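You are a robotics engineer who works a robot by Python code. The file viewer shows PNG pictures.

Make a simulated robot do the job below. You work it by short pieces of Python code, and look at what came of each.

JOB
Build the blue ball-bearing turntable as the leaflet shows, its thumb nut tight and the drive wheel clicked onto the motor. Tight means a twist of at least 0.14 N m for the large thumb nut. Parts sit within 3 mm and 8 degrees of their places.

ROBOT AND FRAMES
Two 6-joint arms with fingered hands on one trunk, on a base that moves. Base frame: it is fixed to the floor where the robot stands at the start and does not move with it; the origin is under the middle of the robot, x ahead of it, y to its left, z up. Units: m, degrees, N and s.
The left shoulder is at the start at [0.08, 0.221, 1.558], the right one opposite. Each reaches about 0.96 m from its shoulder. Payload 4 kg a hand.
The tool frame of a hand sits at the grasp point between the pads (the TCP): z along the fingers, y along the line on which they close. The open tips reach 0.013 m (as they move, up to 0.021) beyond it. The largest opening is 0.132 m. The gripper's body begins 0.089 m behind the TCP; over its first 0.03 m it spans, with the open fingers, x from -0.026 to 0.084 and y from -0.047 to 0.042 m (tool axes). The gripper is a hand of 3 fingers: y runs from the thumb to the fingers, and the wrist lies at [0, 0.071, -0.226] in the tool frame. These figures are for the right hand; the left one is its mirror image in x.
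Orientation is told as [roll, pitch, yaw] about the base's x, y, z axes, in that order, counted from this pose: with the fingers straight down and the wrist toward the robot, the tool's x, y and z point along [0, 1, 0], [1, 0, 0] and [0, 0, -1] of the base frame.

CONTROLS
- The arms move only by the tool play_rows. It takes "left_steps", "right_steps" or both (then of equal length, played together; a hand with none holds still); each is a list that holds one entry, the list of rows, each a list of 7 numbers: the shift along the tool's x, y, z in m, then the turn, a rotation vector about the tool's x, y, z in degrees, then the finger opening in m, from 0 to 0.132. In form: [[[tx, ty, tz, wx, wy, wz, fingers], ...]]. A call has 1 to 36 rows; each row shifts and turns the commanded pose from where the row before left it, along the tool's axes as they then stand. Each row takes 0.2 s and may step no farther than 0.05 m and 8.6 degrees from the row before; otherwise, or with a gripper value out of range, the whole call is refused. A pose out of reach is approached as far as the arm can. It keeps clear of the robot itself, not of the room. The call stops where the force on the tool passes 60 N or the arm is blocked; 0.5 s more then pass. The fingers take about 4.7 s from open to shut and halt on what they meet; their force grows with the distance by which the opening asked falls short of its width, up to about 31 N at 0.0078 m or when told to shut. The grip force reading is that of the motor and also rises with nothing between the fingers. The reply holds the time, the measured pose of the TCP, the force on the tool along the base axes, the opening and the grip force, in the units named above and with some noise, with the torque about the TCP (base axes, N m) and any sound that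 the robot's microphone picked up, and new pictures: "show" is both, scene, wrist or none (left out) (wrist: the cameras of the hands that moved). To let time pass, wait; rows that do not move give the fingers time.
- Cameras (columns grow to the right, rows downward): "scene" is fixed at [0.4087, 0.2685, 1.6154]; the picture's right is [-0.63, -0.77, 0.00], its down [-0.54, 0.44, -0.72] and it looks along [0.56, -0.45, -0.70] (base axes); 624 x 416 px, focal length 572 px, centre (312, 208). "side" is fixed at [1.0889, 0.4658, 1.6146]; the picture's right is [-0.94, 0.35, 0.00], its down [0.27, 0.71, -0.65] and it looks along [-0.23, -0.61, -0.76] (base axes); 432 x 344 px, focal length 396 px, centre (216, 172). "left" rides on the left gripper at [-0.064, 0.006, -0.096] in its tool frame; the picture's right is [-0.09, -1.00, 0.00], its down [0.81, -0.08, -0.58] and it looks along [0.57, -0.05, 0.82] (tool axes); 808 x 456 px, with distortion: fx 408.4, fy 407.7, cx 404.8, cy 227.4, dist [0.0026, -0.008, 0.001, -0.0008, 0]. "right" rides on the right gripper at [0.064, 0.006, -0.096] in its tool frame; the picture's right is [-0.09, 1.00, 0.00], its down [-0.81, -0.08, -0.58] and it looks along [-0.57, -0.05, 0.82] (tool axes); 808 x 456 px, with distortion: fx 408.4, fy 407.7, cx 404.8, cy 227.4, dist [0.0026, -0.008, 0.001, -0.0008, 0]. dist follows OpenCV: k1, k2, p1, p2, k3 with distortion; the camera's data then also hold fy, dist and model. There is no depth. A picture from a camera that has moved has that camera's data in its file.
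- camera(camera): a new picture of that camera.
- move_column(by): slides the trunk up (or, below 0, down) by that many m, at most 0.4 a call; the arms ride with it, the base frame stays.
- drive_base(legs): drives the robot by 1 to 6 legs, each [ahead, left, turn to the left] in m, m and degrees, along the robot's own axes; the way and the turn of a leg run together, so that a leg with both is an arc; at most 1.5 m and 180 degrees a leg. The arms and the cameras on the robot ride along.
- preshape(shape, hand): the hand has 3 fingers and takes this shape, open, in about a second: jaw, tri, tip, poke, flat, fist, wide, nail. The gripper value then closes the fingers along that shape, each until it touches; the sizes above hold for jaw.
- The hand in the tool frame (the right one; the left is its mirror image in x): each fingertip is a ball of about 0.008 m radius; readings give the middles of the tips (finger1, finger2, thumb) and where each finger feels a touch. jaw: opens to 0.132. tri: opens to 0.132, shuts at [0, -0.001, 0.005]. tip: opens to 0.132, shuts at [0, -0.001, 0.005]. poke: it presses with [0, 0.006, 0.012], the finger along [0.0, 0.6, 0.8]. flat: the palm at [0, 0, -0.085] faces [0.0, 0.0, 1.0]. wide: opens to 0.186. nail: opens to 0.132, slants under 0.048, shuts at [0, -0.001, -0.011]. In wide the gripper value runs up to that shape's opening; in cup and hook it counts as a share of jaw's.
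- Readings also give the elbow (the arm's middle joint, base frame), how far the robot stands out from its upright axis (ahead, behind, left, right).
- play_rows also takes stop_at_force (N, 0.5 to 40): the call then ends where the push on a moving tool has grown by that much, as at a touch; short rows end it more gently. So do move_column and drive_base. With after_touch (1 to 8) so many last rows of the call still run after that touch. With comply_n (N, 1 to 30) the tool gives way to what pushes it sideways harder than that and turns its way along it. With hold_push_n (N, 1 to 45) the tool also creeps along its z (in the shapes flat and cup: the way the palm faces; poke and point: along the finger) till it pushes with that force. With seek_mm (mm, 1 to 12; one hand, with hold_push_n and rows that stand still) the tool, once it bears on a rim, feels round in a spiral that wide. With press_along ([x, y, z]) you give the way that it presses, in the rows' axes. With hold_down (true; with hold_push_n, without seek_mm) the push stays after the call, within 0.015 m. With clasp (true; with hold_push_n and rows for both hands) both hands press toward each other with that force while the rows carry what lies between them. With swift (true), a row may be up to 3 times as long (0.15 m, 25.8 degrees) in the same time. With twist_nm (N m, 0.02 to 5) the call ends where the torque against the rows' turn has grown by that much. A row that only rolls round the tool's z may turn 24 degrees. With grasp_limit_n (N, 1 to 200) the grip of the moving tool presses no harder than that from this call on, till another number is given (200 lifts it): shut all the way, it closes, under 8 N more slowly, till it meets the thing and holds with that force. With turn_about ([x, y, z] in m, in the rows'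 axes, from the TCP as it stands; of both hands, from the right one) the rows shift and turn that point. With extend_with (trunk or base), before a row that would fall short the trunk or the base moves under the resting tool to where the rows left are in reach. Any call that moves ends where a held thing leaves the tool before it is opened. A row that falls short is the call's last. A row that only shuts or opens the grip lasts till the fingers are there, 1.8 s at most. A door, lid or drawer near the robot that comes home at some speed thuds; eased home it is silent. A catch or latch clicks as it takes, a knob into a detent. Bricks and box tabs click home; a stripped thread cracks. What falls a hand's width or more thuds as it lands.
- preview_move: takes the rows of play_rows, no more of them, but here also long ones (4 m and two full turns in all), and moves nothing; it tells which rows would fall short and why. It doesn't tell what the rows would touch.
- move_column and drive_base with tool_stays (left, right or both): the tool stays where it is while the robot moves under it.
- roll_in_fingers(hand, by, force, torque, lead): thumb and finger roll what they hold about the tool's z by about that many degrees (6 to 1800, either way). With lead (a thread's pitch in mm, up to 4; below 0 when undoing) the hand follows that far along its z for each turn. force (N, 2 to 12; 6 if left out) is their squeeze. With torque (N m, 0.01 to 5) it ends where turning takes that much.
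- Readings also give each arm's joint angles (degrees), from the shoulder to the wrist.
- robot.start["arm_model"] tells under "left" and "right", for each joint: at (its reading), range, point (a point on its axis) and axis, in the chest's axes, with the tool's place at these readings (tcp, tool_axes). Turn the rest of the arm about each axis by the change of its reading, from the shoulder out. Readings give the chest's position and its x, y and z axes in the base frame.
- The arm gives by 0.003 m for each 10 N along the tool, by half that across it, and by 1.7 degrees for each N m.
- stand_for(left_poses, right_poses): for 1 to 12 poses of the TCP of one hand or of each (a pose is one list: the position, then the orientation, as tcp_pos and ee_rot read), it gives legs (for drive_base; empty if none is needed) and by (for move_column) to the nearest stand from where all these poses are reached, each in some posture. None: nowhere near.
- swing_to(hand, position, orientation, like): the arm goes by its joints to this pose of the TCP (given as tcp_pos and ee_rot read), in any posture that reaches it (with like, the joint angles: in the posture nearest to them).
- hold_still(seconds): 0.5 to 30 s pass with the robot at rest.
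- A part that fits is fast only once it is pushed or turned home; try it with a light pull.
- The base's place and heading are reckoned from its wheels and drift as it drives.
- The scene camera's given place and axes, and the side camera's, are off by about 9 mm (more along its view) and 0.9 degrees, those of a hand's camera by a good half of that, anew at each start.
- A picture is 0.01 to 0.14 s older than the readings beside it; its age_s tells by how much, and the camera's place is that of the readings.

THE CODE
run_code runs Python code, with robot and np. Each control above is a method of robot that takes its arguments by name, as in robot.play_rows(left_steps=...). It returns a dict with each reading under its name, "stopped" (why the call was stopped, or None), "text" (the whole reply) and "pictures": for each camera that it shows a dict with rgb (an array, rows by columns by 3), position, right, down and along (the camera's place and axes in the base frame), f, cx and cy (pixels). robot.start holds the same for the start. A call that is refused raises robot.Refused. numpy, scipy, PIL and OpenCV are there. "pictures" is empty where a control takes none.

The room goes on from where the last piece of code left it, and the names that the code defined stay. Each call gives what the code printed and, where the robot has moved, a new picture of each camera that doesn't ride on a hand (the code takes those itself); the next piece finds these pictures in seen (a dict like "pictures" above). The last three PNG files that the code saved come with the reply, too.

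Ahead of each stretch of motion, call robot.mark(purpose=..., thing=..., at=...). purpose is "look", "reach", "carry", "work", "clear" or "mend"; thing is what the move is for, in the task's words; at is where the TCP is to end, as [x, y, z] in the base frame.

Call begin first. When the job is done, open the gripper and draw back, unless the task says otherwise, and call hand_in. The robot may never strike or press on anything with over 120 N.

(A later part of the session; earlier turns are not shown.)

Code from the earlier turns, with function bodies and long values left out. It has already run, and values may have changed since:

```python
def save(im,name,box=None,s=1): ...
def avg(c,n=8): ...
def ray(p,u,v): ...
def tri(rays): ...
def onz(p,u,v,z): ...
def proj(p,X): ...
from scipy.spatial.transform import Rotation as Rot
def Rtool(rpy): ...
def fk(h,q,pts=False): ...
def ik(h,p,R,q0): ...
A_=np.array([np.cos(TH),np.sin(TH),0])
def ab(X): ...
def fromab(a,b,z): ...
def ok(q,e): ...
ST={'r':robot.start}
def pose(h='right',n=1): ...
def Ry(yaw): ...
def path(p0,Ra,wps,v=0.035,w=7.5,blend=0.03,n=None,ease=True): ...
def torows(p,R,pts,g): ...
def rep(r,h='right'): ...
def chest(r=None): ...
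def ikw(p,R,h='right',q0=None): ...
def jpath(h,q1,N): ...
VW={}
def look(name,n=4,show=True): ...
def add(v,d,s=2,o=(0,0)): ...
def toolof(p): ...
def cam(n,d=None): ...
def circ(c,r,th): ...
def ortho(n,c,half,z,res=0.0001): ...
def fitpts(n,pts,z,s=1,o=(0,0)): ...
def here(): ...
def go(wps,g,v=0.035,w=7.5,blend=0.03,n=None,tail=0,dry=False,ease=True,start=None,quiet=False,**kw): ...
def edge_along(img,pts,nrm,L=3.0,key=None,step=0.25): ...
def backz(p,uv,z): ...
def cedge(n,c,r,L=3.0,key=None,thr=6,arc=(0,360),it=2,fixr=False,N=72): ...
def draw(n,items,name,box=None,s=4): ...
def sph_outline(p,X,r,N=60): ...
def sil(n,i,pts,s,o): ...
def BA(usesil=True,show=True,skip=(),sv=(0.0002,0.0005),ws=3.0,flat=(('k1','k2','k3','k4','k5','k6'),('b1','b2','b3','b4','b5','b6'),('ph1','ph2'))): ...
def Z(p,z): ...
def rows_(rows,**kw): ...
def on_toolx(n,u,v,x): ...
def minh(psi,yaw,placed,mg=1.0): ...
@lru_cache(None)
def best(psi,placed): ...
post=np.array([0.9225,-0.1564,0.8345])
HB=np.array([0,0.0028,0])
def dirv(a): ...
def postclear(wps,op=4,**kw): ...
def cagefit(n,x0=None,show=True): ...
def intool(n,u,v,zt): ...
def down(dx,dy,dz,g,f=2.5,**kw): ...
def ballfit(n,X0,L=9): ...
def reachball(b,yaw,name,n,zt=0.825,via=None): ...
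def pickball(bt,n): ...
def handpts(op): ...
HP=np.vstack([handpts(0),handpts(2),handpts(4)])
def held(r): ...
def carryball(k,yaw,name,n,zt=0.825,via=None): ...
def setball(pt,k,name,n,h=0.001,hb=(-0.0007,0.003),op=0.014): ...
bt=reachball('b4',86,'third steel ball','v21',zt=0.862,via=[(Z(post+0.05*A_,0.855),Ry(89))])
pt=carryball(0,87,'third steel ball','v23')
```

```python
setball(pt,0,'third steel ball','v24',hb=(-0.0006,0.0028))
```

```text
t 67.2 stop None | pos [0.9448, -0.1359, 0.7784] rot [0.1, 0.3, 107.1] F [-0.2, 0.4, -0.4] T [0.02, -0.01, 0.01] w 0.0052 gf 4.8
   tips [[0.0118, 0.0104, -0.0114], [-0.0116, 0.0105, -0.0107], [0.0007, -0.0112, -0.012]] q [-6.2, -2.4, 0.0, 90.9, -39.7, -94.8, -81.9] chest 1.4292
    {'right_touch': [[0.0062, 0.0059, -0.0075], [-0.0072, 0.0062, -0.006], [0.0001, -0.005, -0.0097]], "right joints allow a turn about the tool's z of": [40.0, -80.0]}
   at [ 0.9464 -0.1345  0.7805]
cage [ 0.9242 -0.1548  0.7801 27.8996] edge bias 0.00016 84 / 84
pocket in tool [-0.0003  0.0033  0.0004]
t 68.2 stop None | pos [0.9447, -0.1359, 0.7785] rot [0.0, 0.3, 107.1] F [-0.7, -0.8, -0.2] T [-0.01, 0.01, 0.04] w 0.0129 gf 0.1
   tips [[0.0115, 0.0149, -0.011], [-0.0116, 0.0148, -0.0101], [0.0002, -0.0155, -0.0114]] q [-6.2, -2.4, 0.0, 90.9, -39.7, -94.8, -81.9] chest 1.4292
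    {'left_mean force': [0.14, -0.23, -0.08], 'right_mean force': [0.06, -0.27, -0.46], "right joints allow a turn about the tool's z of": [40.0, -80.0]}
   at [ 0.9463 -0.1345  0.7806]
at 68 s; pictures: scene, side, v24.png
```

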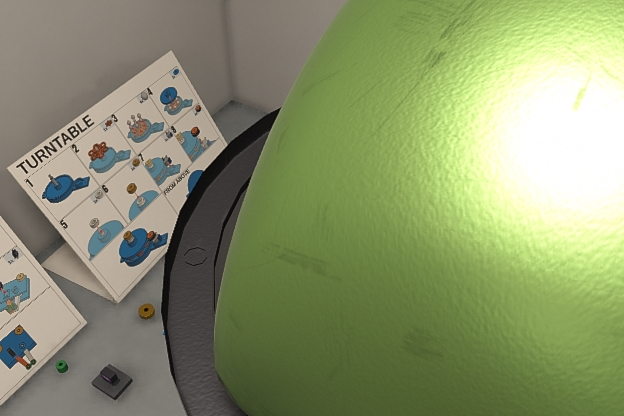

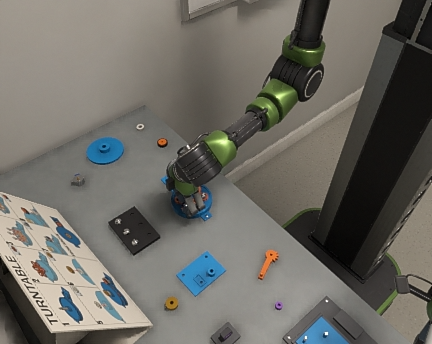

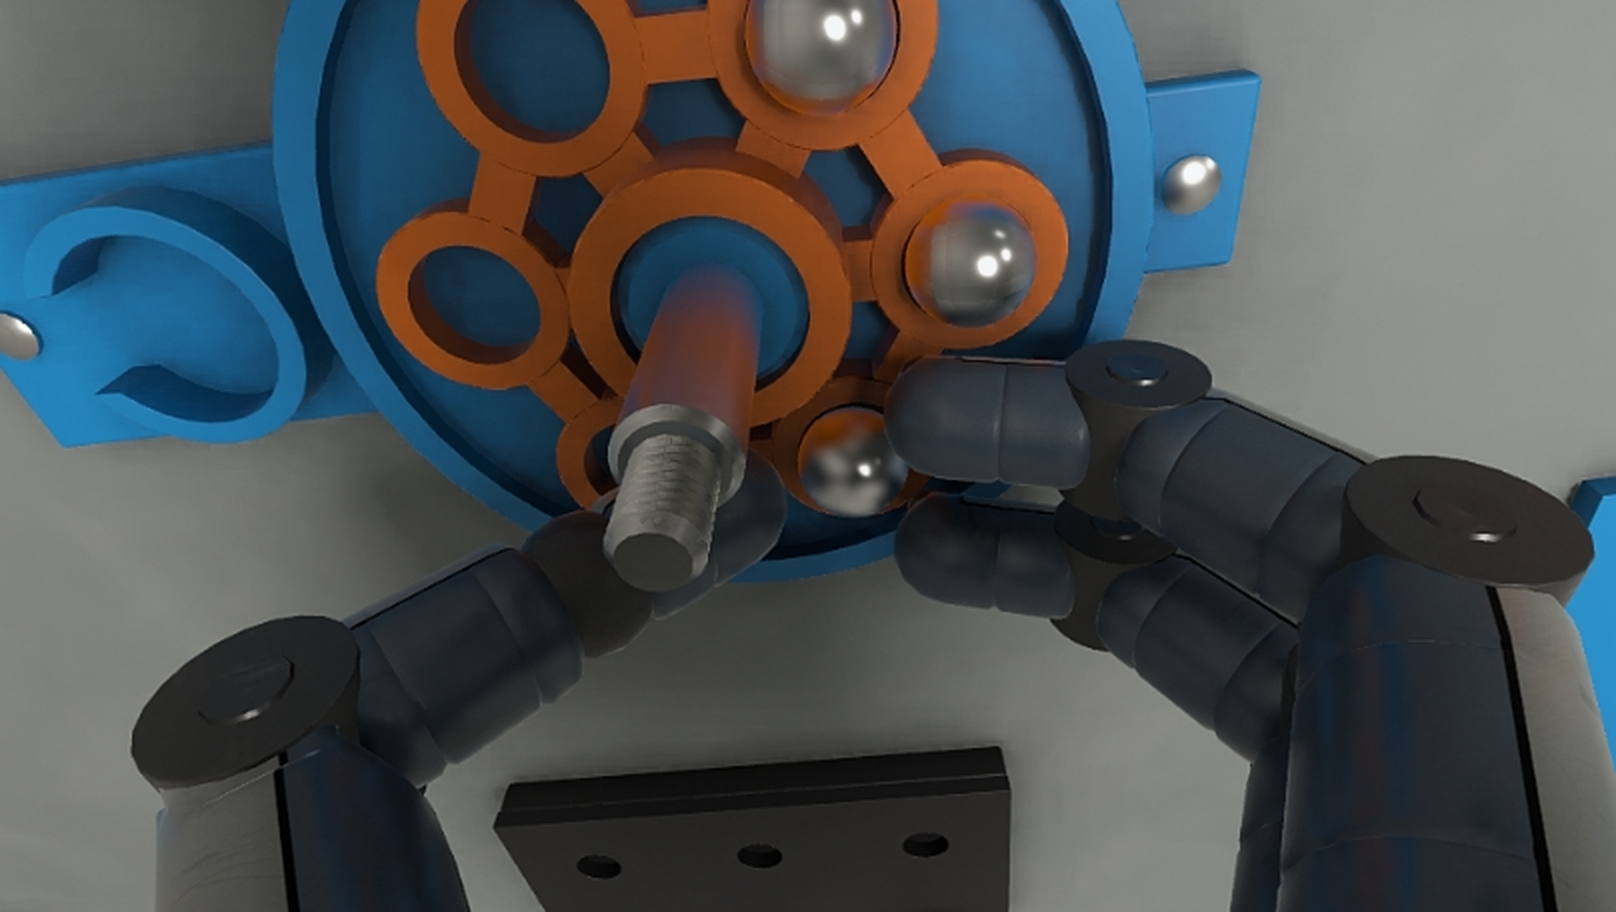

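```python
bt=reachball('b5',148,'fourth steel ball','v25',zt=0.82,via=[(Z(post+0.07*dirv(15),0.828),Ry(98))])
```

```text
clear 0.0134
t 71.3 stop None | pos [1.0984, -0.0753, 0.7926] rot [0.1, -0.1, 167.7] F [0.0, 0.2, 0.3] T [0.02, 0.03, -0.01] w 0.0215 gf 0.1
   tips [[0.0118, 0.0186, -0.0099], [-0.012, 0.0185, -0.0111], [0.0002, -0.0202, -0.0115]] q [-1.2, 12.9, 0.0, 74.9, -25.4, -55.6, -138.1] chest 1.4292
    {"right joints allow a turn about the tool's z of": [320.0, -20.0]}
   rows 13 at [ 1.0972 -0.0754  0.7933] err mm [-0.9 -0.7 -0.7] deg [-0.13  0.11  0.03]
ball [ 1.0937 -0.0744  0.7783] 31 31 tool [-0.0002  0.0036  0.015 ]
at 71 s; pictures: scene, side, v25.png
```

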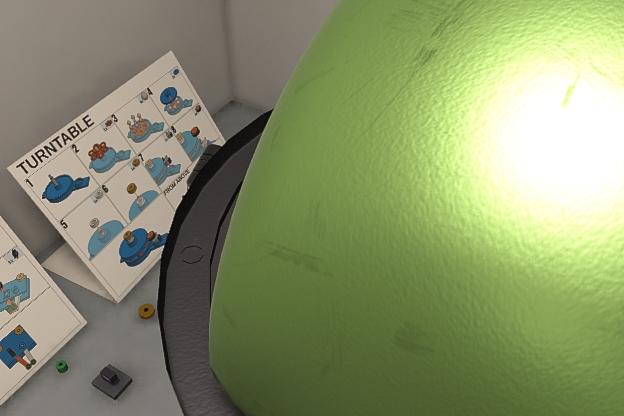

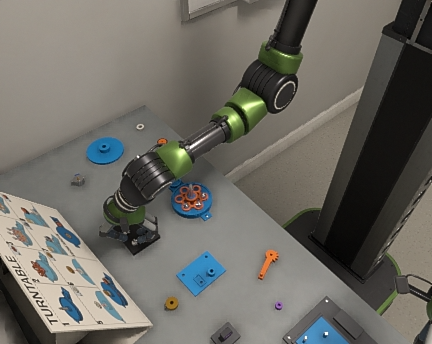

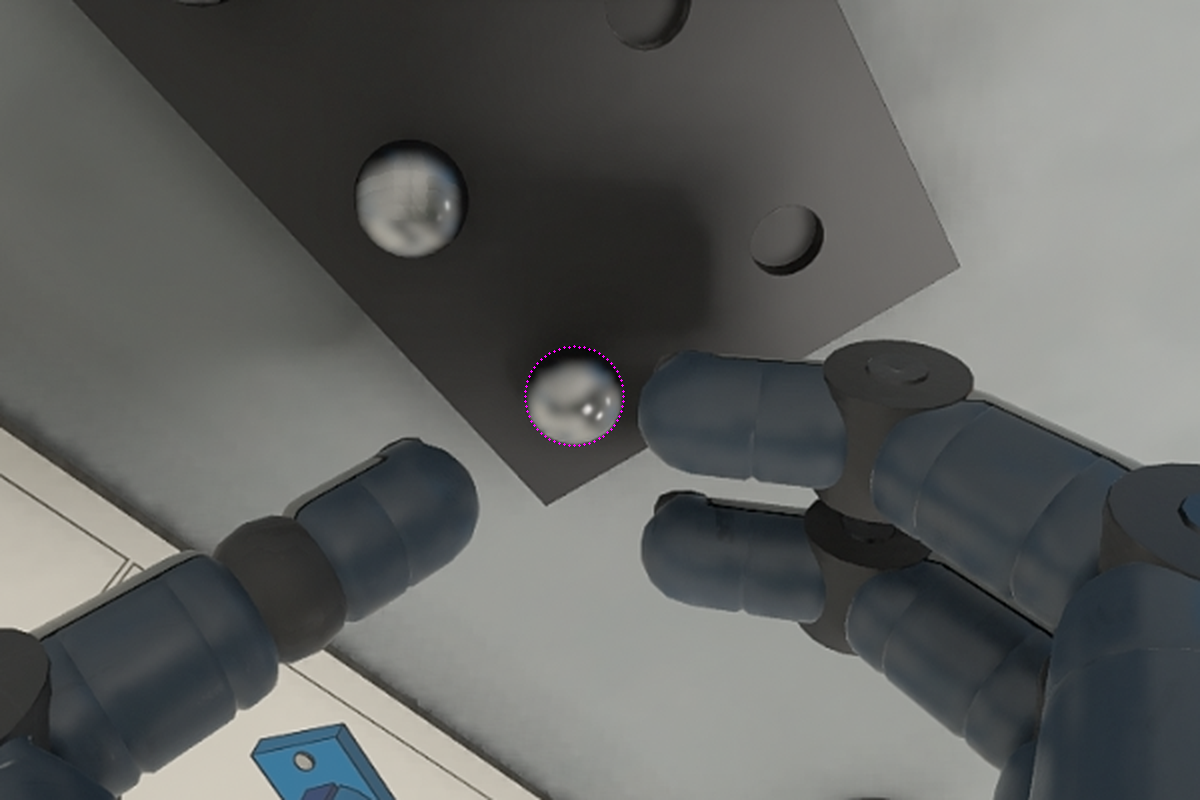

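```python
def pickball(bt,n):
    r=down(bt[0]+0.0004,bt[1]-0.0028,bt[2]+0.0072,0.022)
    look(n+'a',n=2,show=False);b2=ballfit(n+'a',toolof(VW[n+'a'])[0]*[1,1,0]+toolof(VW[n+'a'])[1]@HB+[0,0,0.7783])
    assert abs(b2[0])<0.003 and abs(b2[1]-0.0028)<0.003 and b2[2]<-0.0058
    r=rows_([[0,0,0,0,0,0,0.0]],grasp_limit_n=5)
pickball(bt,'v26');assert held(ST['r'])
pt=carryball(3,149,'fourth steel ball','v27',zt=0.853,via=[(Z(post+0.05*dirv(10),0.856),Ry(149))])
```

```text
t 73.4 stop stopped in row 6 (right hand): the force on the tool changed by as much as was asked; the commanded pose now lies on the row's line, as far along as the tool got | pos [1.0958, -0.0778, 0.77] rot [0.0, -0.1, 167.7] F [0.0, 0.1, 0.2] T [-0.02, -0.02, -0.02] w 0.0222 gf 0.1
   tips [[0.0118, 0.0186, -0.0099], [-0.012, 0.0185, -0.0111], [0.0003, -0.0202, -0.0121]] q [-1.2, 13.3, 0.0, 70.5, -26.8, -52.0, -135.8] chest 1.4291
    {"right joints allow a turn about the tool's z of": [110.0, -20.0], 'stopped in row 6 (right hand)': "the force on the tool changed by as much as was asked; the commanded pose now lies on the row's line, as far along as the tool got"}
   at [ 1.0965 -0.0759  0.7706]
ball [ 1.0951 -0.0746  0.7783] 31 31 tool [-0.0009  0.0016 -0.0077]
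t 74.8 stop None | pos [1.0962, -0.0778, 0.7703] rot [0.0, -0.1, 167.7] F [0.8, 0.1, 1.1] T [-0.01, 0.01, -0.03] w 0.0057 gf 3.6
   tips [[0.0125, 0.0092, -0.0109], [-0.0117, 0.0117, -0.0112], [0.0007, -0.012, -0.0126]] q [-1.2, 13.4, 0.0, 70.5, -26.8, -52.1, -135.8] chest 1.4292
    {'left_mean force': [0.02, 0.11, 0.33], 'right_mean force': [0.26, -0.11, 0.46], 'right_touch': [[0.0057, 0.0063, -0.0092], [-0.0073, 0.0073, -0.0063], [0.0002, -0.0047, -0.0096]], "right joints allow a turn about the tool's z of": [110.0, -20.0]}
   at [ 1.0969 -0.0758  0.7709]
clear 0.0086
t 78.0 stop None | pos [0.9012, -0.1805, 0.8075] rot [0.1, 0.1, 168.7] F [-0.7, -0.1, -0.3] T [-0.03, 0.0, -0.02] w 0.0052 gf 4.6
   tips [[0.0125, 0.0092, -0.0109], [-0.0117, 0.0117, -0.0112], [0.0007, -0.012, -0.0126]] q [5.0, -21.4, 0.0, 112.4, -20.2, -55.6, -147.5] chest 1.4282
    {'right_touch': [[0.0059, 0.0055, -0.0097], [-0.0081, 0.0068, -0.0056], [0.0006, -0.005, -0.0098]], "right joints allow a turn about the tool's z of": [90.0, -10.0]}
   rows 13 at [ 0.9004 -0.1788  0.8073] err mm [-3.8  0.7  1.3] deg [ 0.03 -0.15 -0.1 ]
cage [ 0.922  -0.1548  0.7784 27.381 ] edge bias 0.0001 63 / 71
pocket in tool [-0.0004  0.0004  0.0289]
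at 78 s; pictures: scene, side, v26a.png, v27.png
```

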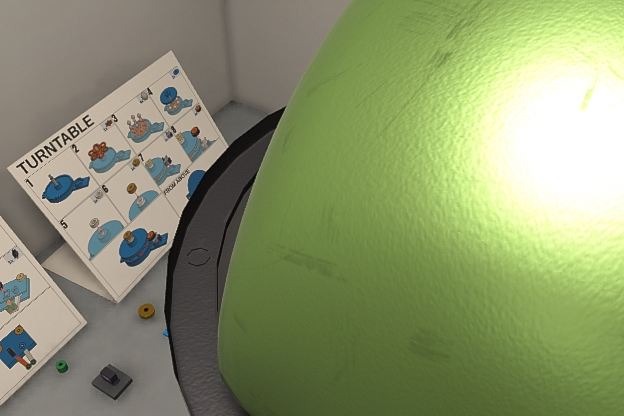

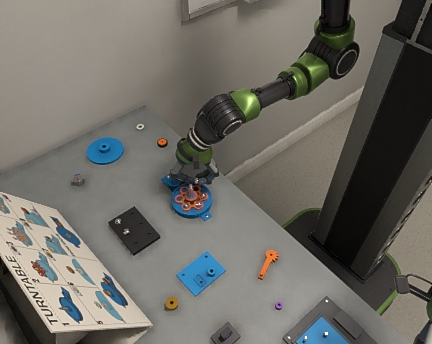

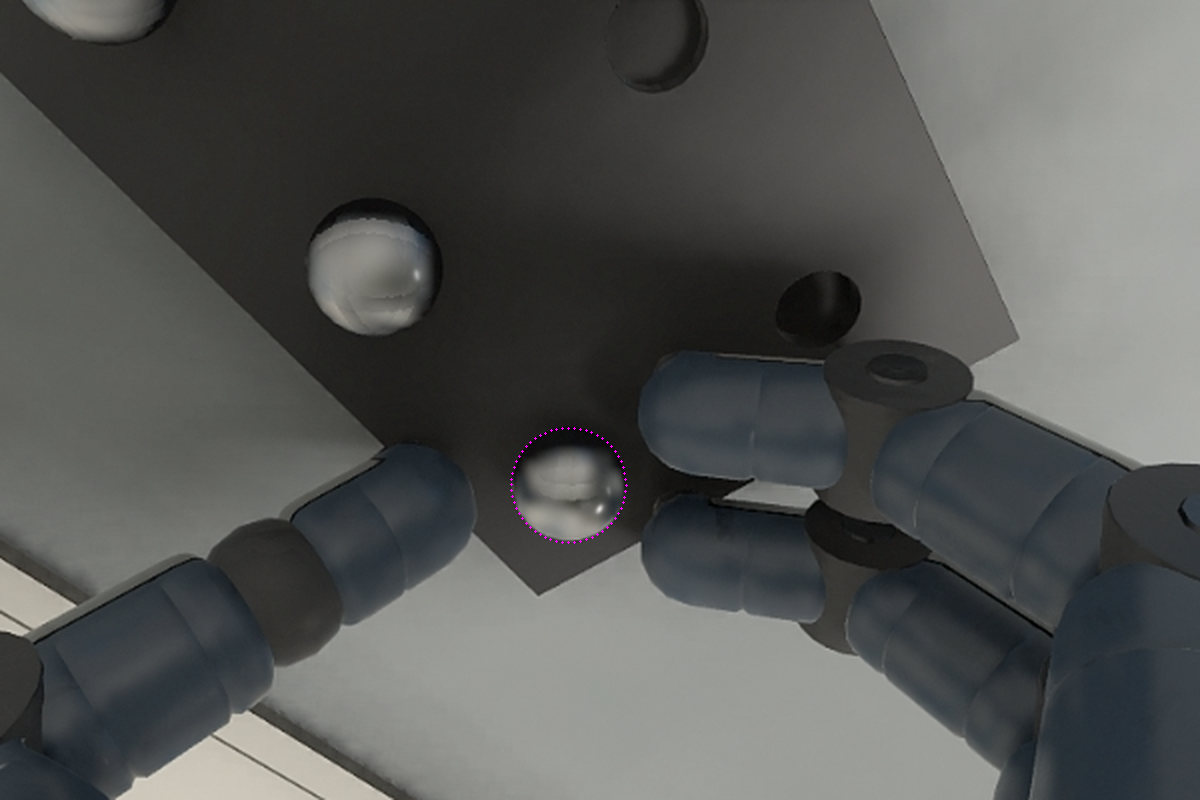

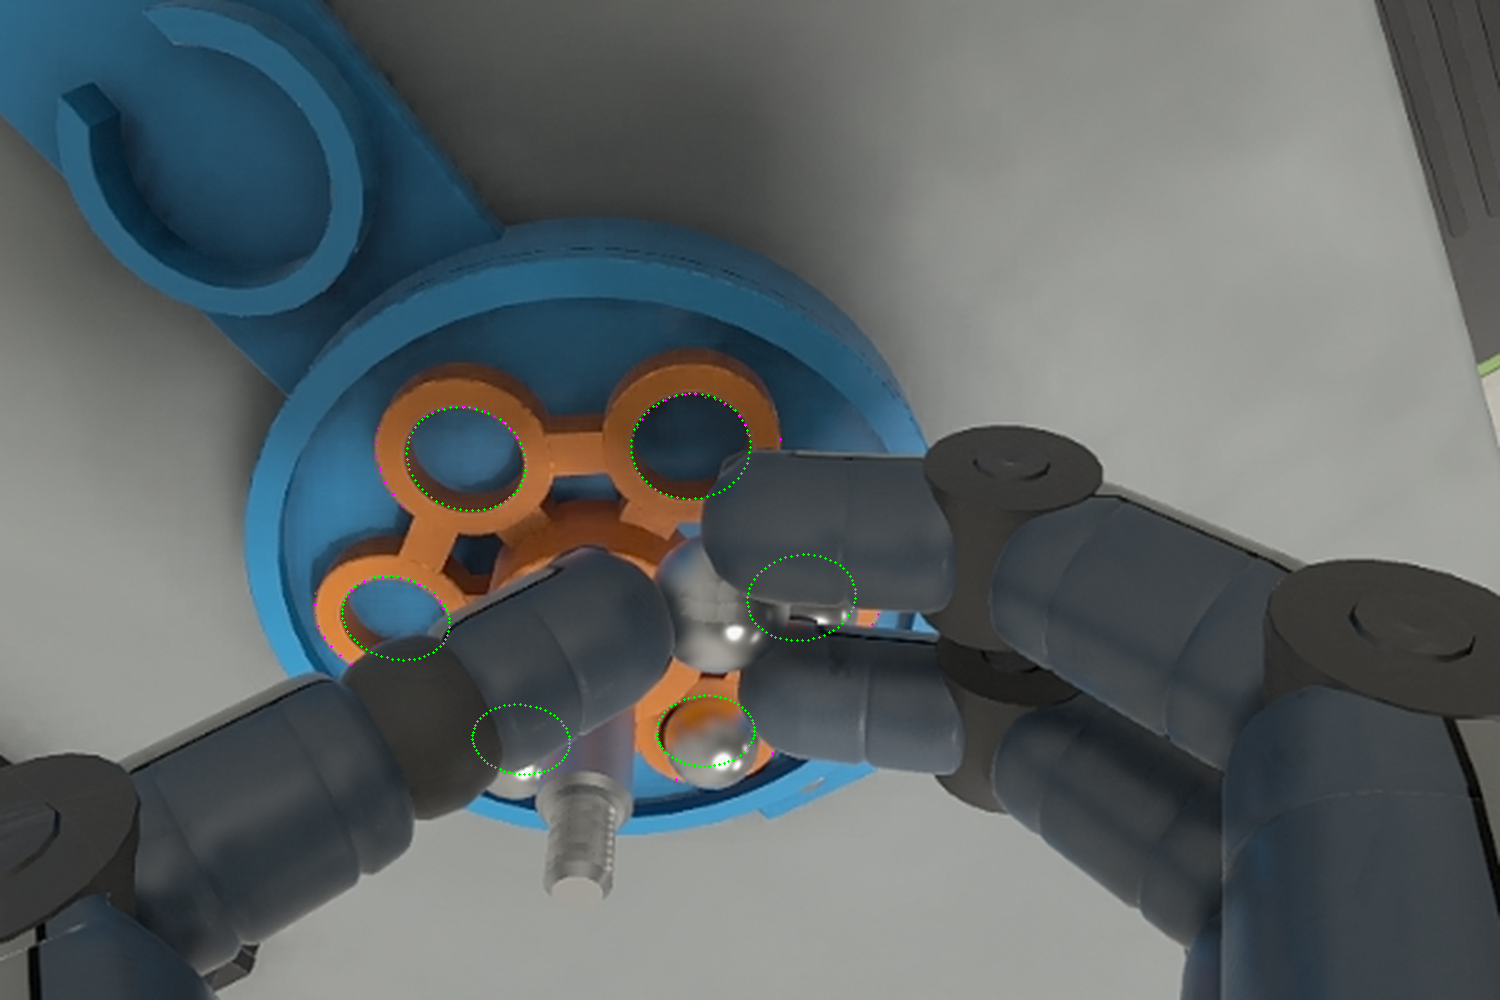

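```python
setball(pt,3,'fourth steel ball','v28',hb=(-0.0011,0.0028))
```

```text
t 79.7 stop None | pos [0.9048, -0.1816, 0.778] rot [0.1, 0.1, 168.7] F [0.1, -0.9, 0.1] T [-0.01, 0.02, -0.03] w 0.0052 gf 4.3
   tips [[0.0125, 0.0092, -0.0109], [-0.0117, 0.0117, -0.0112], [0.0007, -0.012, -0.0126]] q [5.5, -20.2, 0.0, 106.6, -21.2, -51.2, -145.9] chest 1.4282
    {'right_touch': [[0.0071, 0.0062, -0.009], [-0.0061, 0.0069, -0.0058], [0.0004, -0.006, -0.0086]], "right joints allow a turn about the tool's z of": [100.0, -10.0]}
   at [ 0.9058 -0.1797  0.7782]
cage [ 0.9231 -0.1548  0.7788 27.8725] edge bias -2e-05 36 / 43
pocket in tool [-0.0005  0.0045 -0.0007]
t 80.7 stop None | pos [0.9045, -0.1816, 0.7778] rot [0.1, 0.1, 168.7] F [0.6, 0.0, 1.2] T [0.0, -0.02, 0.04] w 0.013 gf 0.1
   tips [[0.0116, 0.0135, -0.0111], [-0.0119, 0.0162, -0.01], [-0.0006, -0.0151, -0.0118]] q [5.4, -20.3, 0.0, 106.7, -21.2, -51.2, -145.9] chest 1.4282
    {'left_mean force': [0.3, -0.24, 0.0], 'right_mean force': [-0.1, -0.32, 0.83], 'right_touch': [None, None, [0.0012, -0.0143, -0.0018]], "right joints allow a turn about the tool's z of": [100.0, -10.0]}
   at [ 0.9055 -0.1796  0.7781]
at 81 s; pictures: scene, side, v28.png
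```

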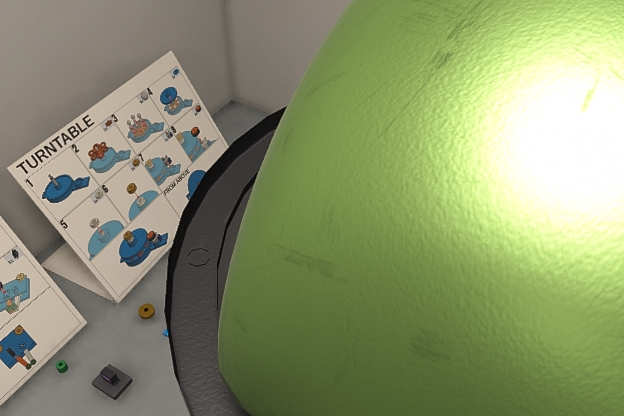

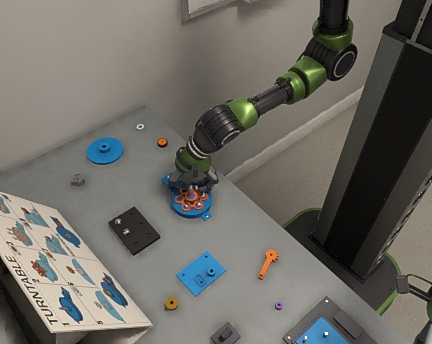

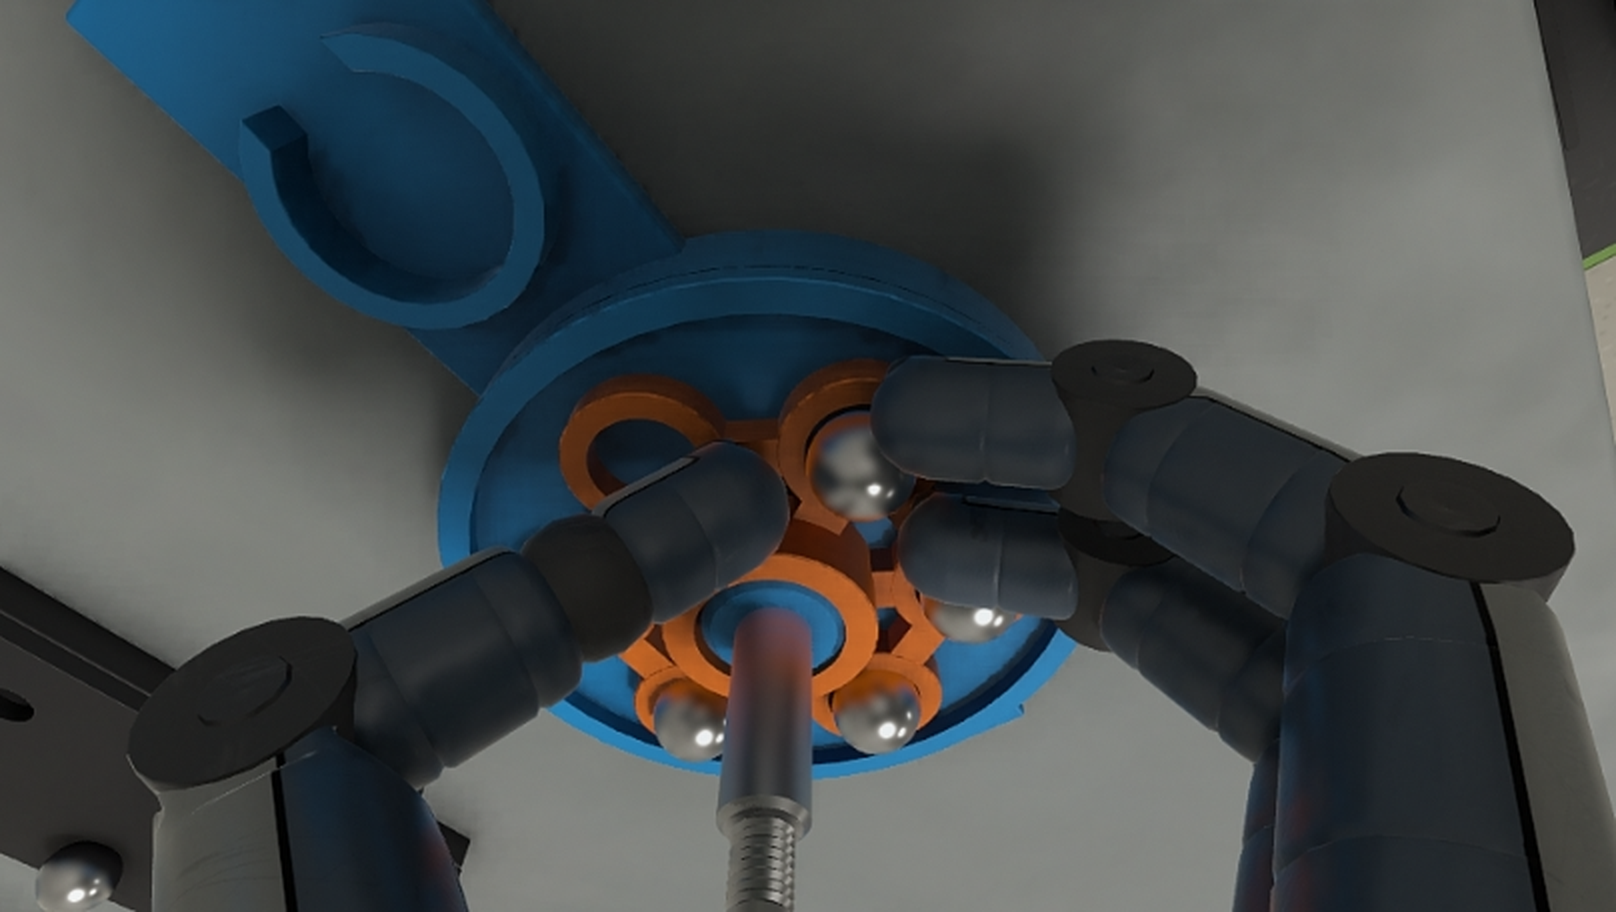

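```python
bt=reachball('b3',153,'fifth steel ball','v29',zt=0.82,via=[(Z(post+0.085*dirv(-62),0.83),Ry(151))])
```

```text
clear 0.0055
t 83.8 stop None | pos [1.11, -0.1149, 0.7951] rot [-0.1, -0.2, 172.6] F [-0.1, 0.0, 1.2] T [-0.01, -0.01, 0.01] w 0.0214 gf 0.0
   tips [[0.0125, 0.0189, -0.0107], [-0.0122, 0.0191, -0.01], [0.0, -0.02, -0.0124]] q [4.5, 12.4, 0.0, 75.8, -18.5, -52.1, -150.4] chest 1.4283
    {"right joints allow a turn about the tool's z of": [330.0, -10.0]}
   rows 13 at [ 1.111  -0.1138  0.7943] err mm [ 0.3 -1.2  0.3] deg [-0.03  0.29 -0.2 ]
ball [ 1.1089 -0.1124  0.7784] 30 31 tool [-0.0011  0.0022  0.0159]
at 84 s; pictures: scene, side, v29.png
```

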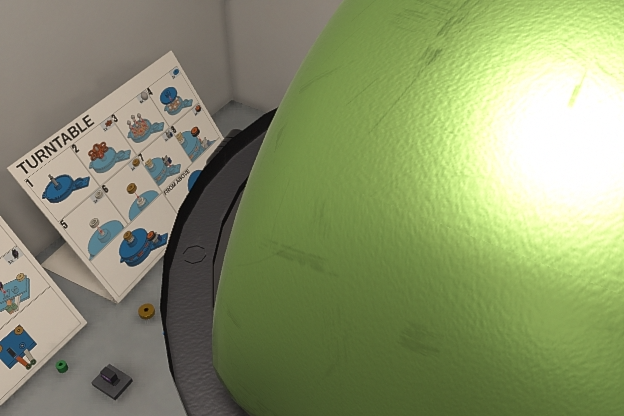

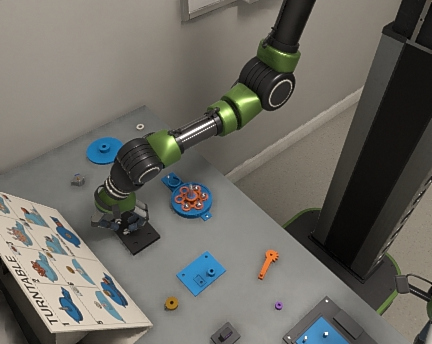

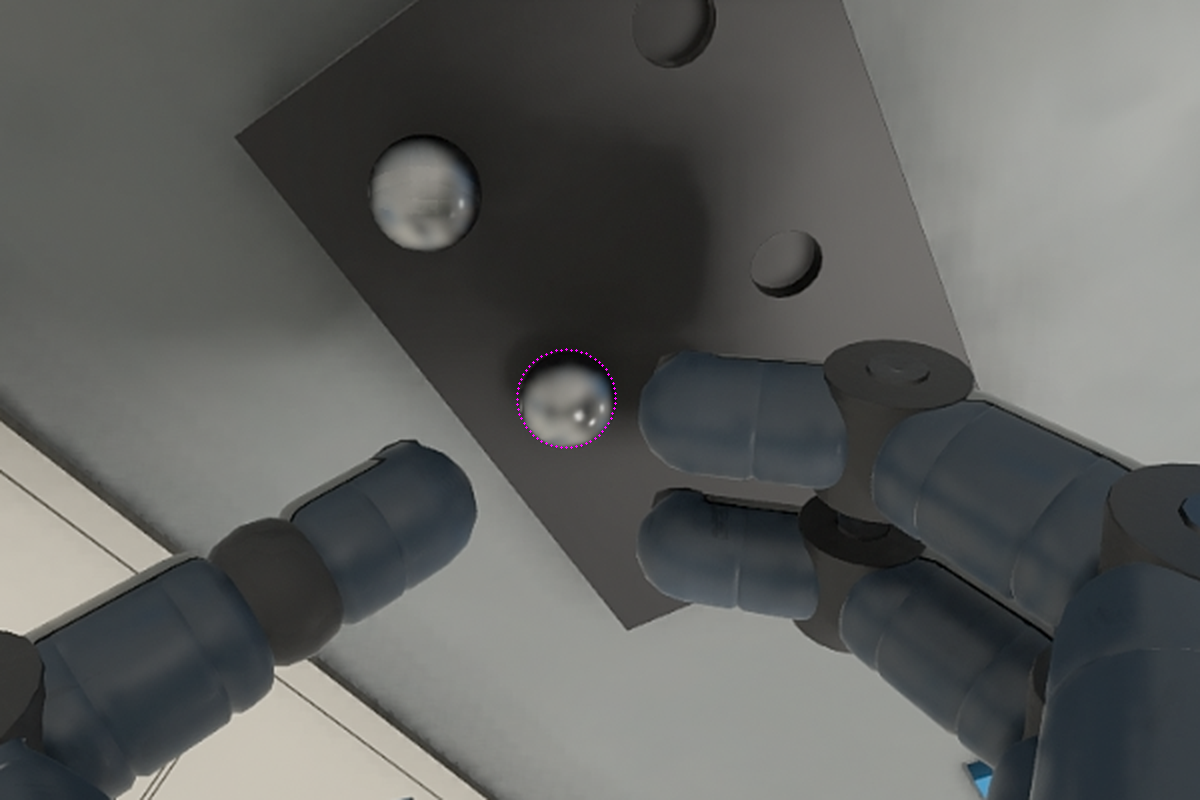

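```python
pickball(bt,'v30');assert held(ST['r'])
BT=np.array([-0.0007,0.0028,-0.0075])
def Rlean(yaw,ty,tx=0): return Ry(yaw)@Rot.from_rotvec(np.radians([tx,ty,0])).as_matrix()
def clear3(Bc,R,placed,cx):
    T=np.c_[HP[:,0],HP[:,1]+2.8,-11-HP[:,2]]/1000;Y=Bc+(T-BT)@R.T;r=HP[:,3]/1000;rr=np.linalg.norm((Y-cx[:3])[:,:2],axis=1)
    cyl=lambda R_,top:(np.hypot(np.maximum(rr-R_,0),np.maximum(Y[:,2]-top,0))-r).min()
    bl=min((np.linalg.norm(Y-(cx[:3]+0.032*dirv(cx[3]+60*k)+[0,0,0.004]),axis=1)-r-0.008).min() for k in placed)
    return np.round(1000*np.array([cyl(0.006,0.835),cyl(0.017,cx[2]+0.008),(Y[:,2]-r).min()-cx[2],bl]),1)
cx=np.array([0.9225,-0.1552,0.779,27.8])
for k,placed,yaws,sg in ((4,[0,1,2,3],(150,155,160),-1),(5,[0,1,2,3,4],(70,76,82),1)):
  for yaw in yaws:
    for ty in (12,18):
        R=Rlean(yaw,sg*ty);Bc=cx[:3]+0.032*dirv(cx[3]+60*k)+[0,0,0.0115]
        print(k,yaw,ty,clear3(Bc,R,placed,cx),[np.round(ikw(Bc-R@BT+[0,0,dz],R,q0=[0,-10,0,100,-30,-80,-yaw])[0][[0,4,5,6]]) for dz in (0,0.04)])
```

```text
t 85.4 stop None | pos [1.1122, -0.1137, 0.7706] rot [-0.1, -0.2, 172.6] F [0.9, -1.2, 0.5] T [0.0, 0.0, 0.01] w 0.0214 gf 0.1
   tips [[0.0125, 0.0189, -0.0107], [-0.0122, 0.0191, -0.01], [0.0, -0.02, -0.0124]] q [4.4, 13.5, 0.0, 70.3, -19.9, -48.0, -148.2] chest 1.4283
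    {'right_touch': [None, None, [0.0013, -0.02, -0.0013]], "right joints allow a turn about the tool's z of": [110.0, -10.0]}
   at [ 1.1129 -0.112   0.7715]
ball [ 1.1092 -0.1116  0.7783] 25 27 tool [ 0.0002  0.0038 -0.0068]
t 86.7 stop None | pos [1.112, -0.1135, 0.7702] rot [-0.1, -0.2, 172.6] F [-0.7, -0.7, 0.7] T [0.01, 0.03, 0.03] w 0.0064 gf 3.3
   tips [[0.0116, 0.0119, -0.0113], [-0.0121, 0.0088, -0.0114], [-0.0002, -0.0123, -0.0126]] q [4.3, 13.5, 0.0, 70.2, -19.9, -47.9, -148.1] chest 1.4283
    {'left_mean force': [0.14, -0.04, 0.23], 'right_mean force': [-0.44, -0.11, 0.74], 'right_touch': [[0.0074, 0.0082, -0.0087], [-0.0065, 0.0053, -0.0103], [0.0008, -0.0053, -0.0101]], "right joints allow a turn about the tool's z of": [110.0, -10.0]}
   at [ 1.1127 -0.1117  0.7712]
4 150 12 [1.4 1.2 2.9 3.7] [array([  18.,    1.,  -46., -163.]), array([  18.,    1.,  -52., -163.])]
4 150 18 [3.2 2.3 1.2 3.6] [array([  22.,   12.,  -44., -171.]), array([  22.,   11.,  -51., -169.])]
4 155 12 [3.6 1.3 2.9 3.2] [array([  19.,    7.,  -46., -172.]), array([  19.,    6.,  -53., -171.])]
4 155 18 [5.4 2.4 1.2 3.7] [array([  24.,   18.,  -46., -180.]), array([  24.,   16.,  -52., -177.])]
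4 160 12 [5.7 1.5 2.9 2.9] [array([  20.,   12.,  -48., -181.]), array([  20.,   11.,  -54., -179.])]
4 160 18 [6.4 2.5 1.2 3.6] [array([  25.,   23.,  -48., -187.]), array([  25.,   21.,  -55., -184.])]
5 70 12 [5.2 1.3 3.2 3.1] [array([   1.,  -36., -109.,  -81.]), array([   1.,  -38., -114.,  -85.])]
5 70 18 [5.9 2.7 1.7 4.1] [array([   2.,  -35., -111.,  -84.]), array([   2.,  -37., -117.,  -88.])]
5 76 12 [4.3 1.2 3.2 3.3] [array([   0.,  -38., -106.,  -85.]), array([   0.,  -39., -111.,  -90.])]
5 76 18 [5.  2.6 1.7 4. ] [array([   1.,  -37., -109.,  -88.]), array([   1.,  -39., -114.,  -93.])]
5 82 12 [1.8 1.2 3.2 3.9] [array([  -0.,  -39., -103.,  -89.]), array([  -0.,  -40., -108.,  -94.])]
5 82 18 [3.6 2.6 1.7 4.3] [array([   0.,  -39., -106.,  -92.]), array([   0.,  -40., -111.,  -97.])]
at 87 s; pictures: scene, side, v30a.png
```

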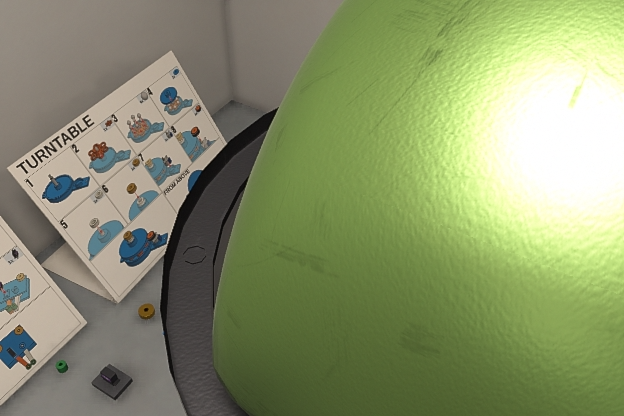

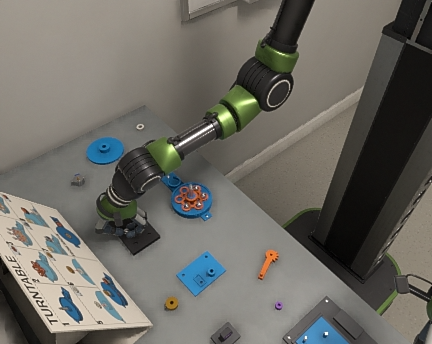

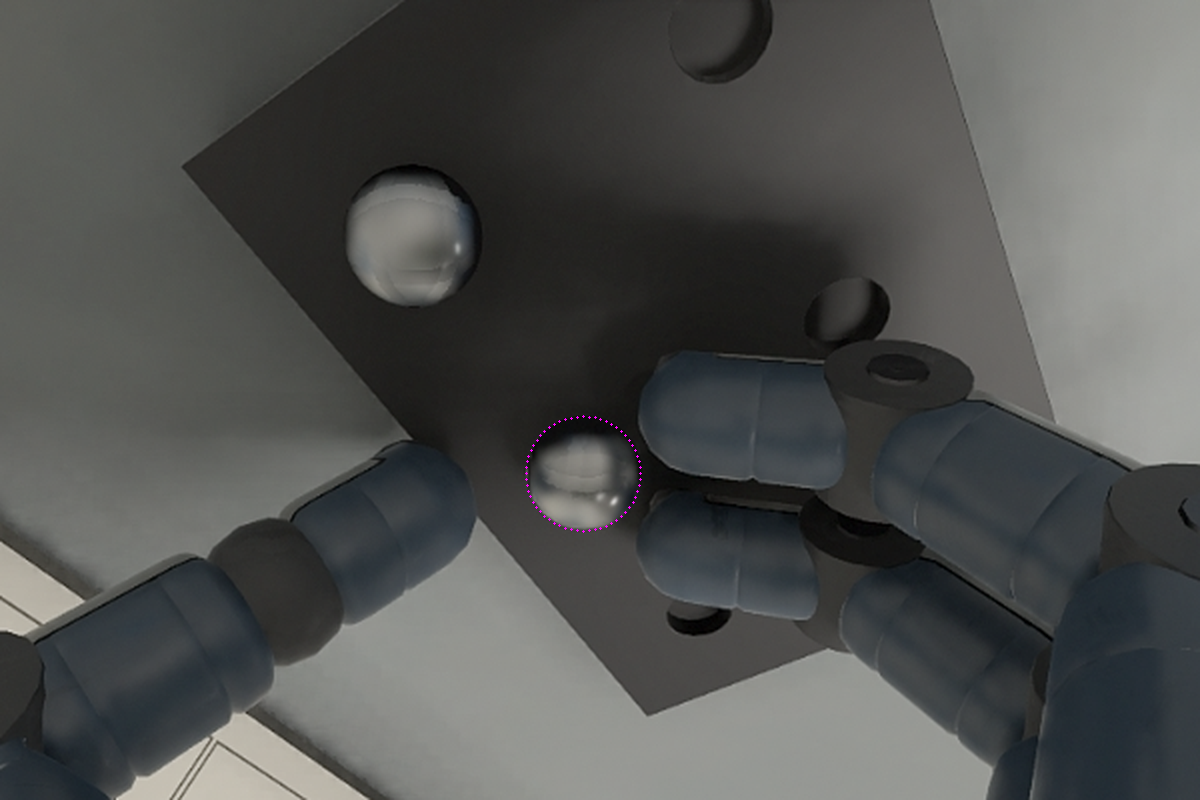

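```python
LEAN={}
for k,placed,yaws,sg in ((4,[0,1,2,3],range(142,166,4),-1),(5,[0,1,2,3,4],range(68,92,4),1)):
  out=[]
  for yaw in yaws:
    for ty in (6,12,18,24):
      for tx in (-14,-7,0,7,14):
        R=Rlean(yaw,sg*ty,tx);Bc=cx[:3]+0.032*dirv(cx[3]+60*k)+[0,0,0.0125];c=clear3(Bc,R,placed,cx)
        if c.min()<1.5: continue
        qs=np.array([ikw(Bc-R@BT+dz*(np.array([0,0,1])+0.25*dirv(cx[3]+60*k)),R,q0=[0,-10,0,100,-30,-80,-yaw])[0] for dz in (0,0.03)])
        if np.abs(qs[:,6]).max()<165.5 and np.abs(qs[:,5]).max()<108.5: out.append((min(c[0]-1.5,c[1:].min()),yaw,sg*ty,tx,c,np.round(np.abs(qs[:,5:]).max(0))))
  out.sort(key=lambda x:-x[0]);LEAN[k]=out
  for o in out[:5]: print(k,o)
```

```text
5 (np.float64(2.0), 76, 12, -7, array([3.5, 2.8, 3.7, 7.9]), array([108.,  91.]))
5 (np.float64(1.9), 68, 6, -14, array([3.7, 1.9, 2. , 4.9]), array([106.,  83.]))
5 (np.float64(1.7), 72, 12, -14, array([4. , 3.1, 1.7, 6.4]), array([108.,  90.]))
5 (np.float64(1.6), 68, 6, -7, array([5. , 1.6, 3.9, 6.1]), array([108.,  81.]))
5 (np.float64(1.6), 72, 6, -7, array([3.5, 1.6, 3.9, 6.8]), array([107.,  84.]))
at 87 s; pictures: none, as the robot has not moved
```

```python
k=4;placed=[0,1,2,3];out=[]
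for yaw in range(144,164,2):
    for ty in (3,6,9,12,15,18,21):
      for tx in (-7,0,4,8):
        R=Rlean(yaw,-ty,tx);Bc=cx[:3]+0.032*dirv(cx[3]+60*k)+[0,0,0.013];c=clear3(Bc,R,placed,cx)
        if c.min()<1.0 or c[0]<2: continue
        q=ikw(Bc-R@BT,R,q0=[0,-10,0,100,-30,-80,-yaw])[0]
        if abs(q[6])<172: out.append((c[0]+0.3*q[6],yaw,-ty,tx,c,np.round(q[6],1)))
out.sort(key=lambda x:-x[0])
p0,R0_=here()
for o in out[:10]:
    R=Rlean(*o[1:4]);pt_=Bc-R@BT
    rows=torows(p0,R0_,path(p0,R0_,[(Z(p0,0.82),R0_),(pt_+[0,0,0.04],R),(pt_,R)]),0.0)
    print(o[1:],robot.preview_move(right_steps=[rows])['text'][:90].replace('\n',' '))
```

```text
(150, -15, 8, array([2.9, 1.5, 2.7, 1.2]), np.float64(-163.9)) right hand would fall short: row 9 (row 9: the arm would meet the robot's body; short by 0
(154, -9, 4, array([2.8, 1.3, 4.8, 2.4]), np.float64(-165.3)) every row is in reach right fingertips at the last pose, as now bent (base frame): [[0.92,
(152, -15, 8, array([3.9, 1.6, 2.7, 1. ]), np.float64(-169.0)) every row is in reach right fingertips at the last pose, as now bent (base frame): [[0.92,
(152, -12, 4, array([2.7, 1.9, 3.9, 2.9]), np.float64(-165.4)) every row is in reach right fingertips at the last pose, as now bent (base frame): [[0.92,
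(156, -9, 4, array([3.8, 1.4, 4.8, 2.2]), np.float64(-169.3)) every row is in reach right fingertips at the last pose, as now bent (base frame): [[0.921
(150, -15, 4, array([2.6, 2.4, 3.1, 3.2]), np.float64(-165.7)) every row is in reach right fingertips at the last pose, as now bent (base frame): [[0.92,
(150, -18, 8, array([3.8, 2.1, 1.9, 1.2]), np.float64(-169.8)) every row is in reach right fingertips at the last pose, as now bent (base frame): [[0.919
(148, -18, 4, array([2.6, 2.9, 2.3, 2.2]), np.float64(-166.1)) every row is in reach right fingertips at the last pose, as now bent (base frame): [[0.919
(154, -12, 4, array([3.6, 1.9, 3.9, 2.7]), np.float64(-169.6)) every row is in reach right fingertips at the last pose, as now bent (base frame): [[0.92,
(152, -15, 4, array([3.5, 2.4, 3.1, 3.1]), np.float64(-169.9)) every row is in reach right fingertips at the last pose, as now bent (base frame): [[0.92,
at 87 s; pictures: scene, side
```

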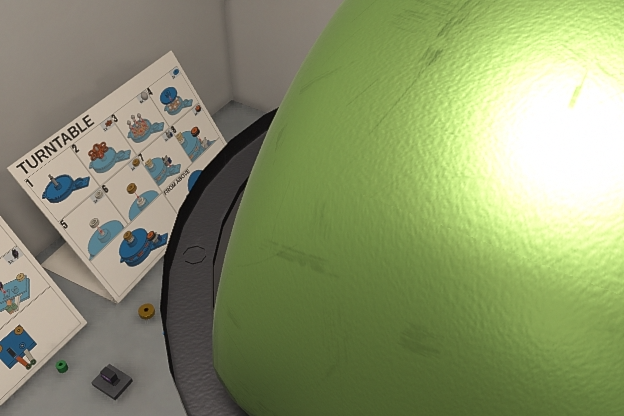

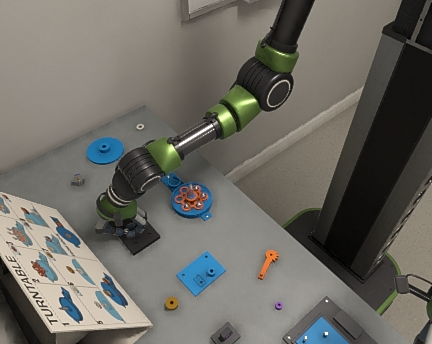

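```python
def carrylean(k,R,name,n,via,outdir):
    p,Ra=here();Bc=cx[:3]+0.032*dirv(cx[3]+60*k)+[0,0,0.0125];pf=Bc-R@BT;pre=pf+[0,0,0.02]+0.004*dirv(outdir)
    wps=[(Z(p,0.815),Ra)]+via(pre,R)+[(pre,R)];c=postclear(wps,op=1,blend=0.02);print('clear',c);assert c>0.0045
    robot.mark(purpose='carry',thing=name,at=list(pf))
    r=go(wps,0.0,v=0.028,blend=0.02);look(n,show=False);x,cs=cagefit(n);t,R=toolof(VW[n]);d=cs[k]-(t+R@BT);print('pocket from ball (world)',d);return d
R5=Rlean(151.5,-14.5,4)
dw=carrylean(4,R5,'fifth steel ball','v31',lambda pre,R:[(pre+0.05*dirv(-25)+[0,0,0.018],Rlean(150,-12,3))],240)
```

```text
clear 0.0013
Traceback (most recent call last):
  File "code55", line 8, in <module>
    dw=carrylean(4,R5,'fifth steel ball','v31',lambda pre,R:[(pre+0.05*dirv(-25)+[0,0,0.018],Rlean(150,-12,3))],240)
  File "code55", line 4, in carrylean
    wps=[(Z(p,0.815),Ra)]+via(pre,R)+[(pre,R)];c=postclear(wps,op=1,blend=0.02);print('clear',c);assert c>0.0045
                                                                                                        ^^^^^^^^
AssertionError
at 87 s; pictures: none, as the robot has not moved
```

```python
dw=carrylean(4,R5,'fifth steel ball','v31',lambda pre,R:[(pre+0.05*dirv(-48)+[0,0,0.02],Rlean(146,-9,2))],240)
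```

```text
clear 0.0052
t 89.4 stop None | pos [0.9368, -0.1904, 0.8062] rot [-14.8, 3.9, 170.6] F [0.4, 0.3, -0.1] T [-0.02, 0.02, 0.01] w 0.0058 gf 5.3
   tips [[0.0119, 0.0128, -0.0101], [-0.0121, 0.0088, -0.0114], [-0.0002, -0.0123, -0.0126]] q [21.3, -20.8, 0.0, 109.7, 8.0, -43.5, -170.5] chest 1.4289
    {'right_touch': [[0.0069, 0.0079, -0.009], [-0.0062, 0.0063, -0.01], [-0.0003, -0.0052, -0.0099]], "right joints allow a turn about the tool's z of": [120.0, 0.0]}
   rows 11 at [ 0.9358 -0.189   0.8062] err mm [ 1.  -0.   1.9] deg [0.21 0.14 0.1 ]
cage [ 0.9232 -0.1537  0.7794 27.8762] edge bias -3e-05 45 / 54
pocket from ball (world) [ 0.0004  0.0055 -0.034 ]
at 89 s; pictures: scene, side, v31.png
```

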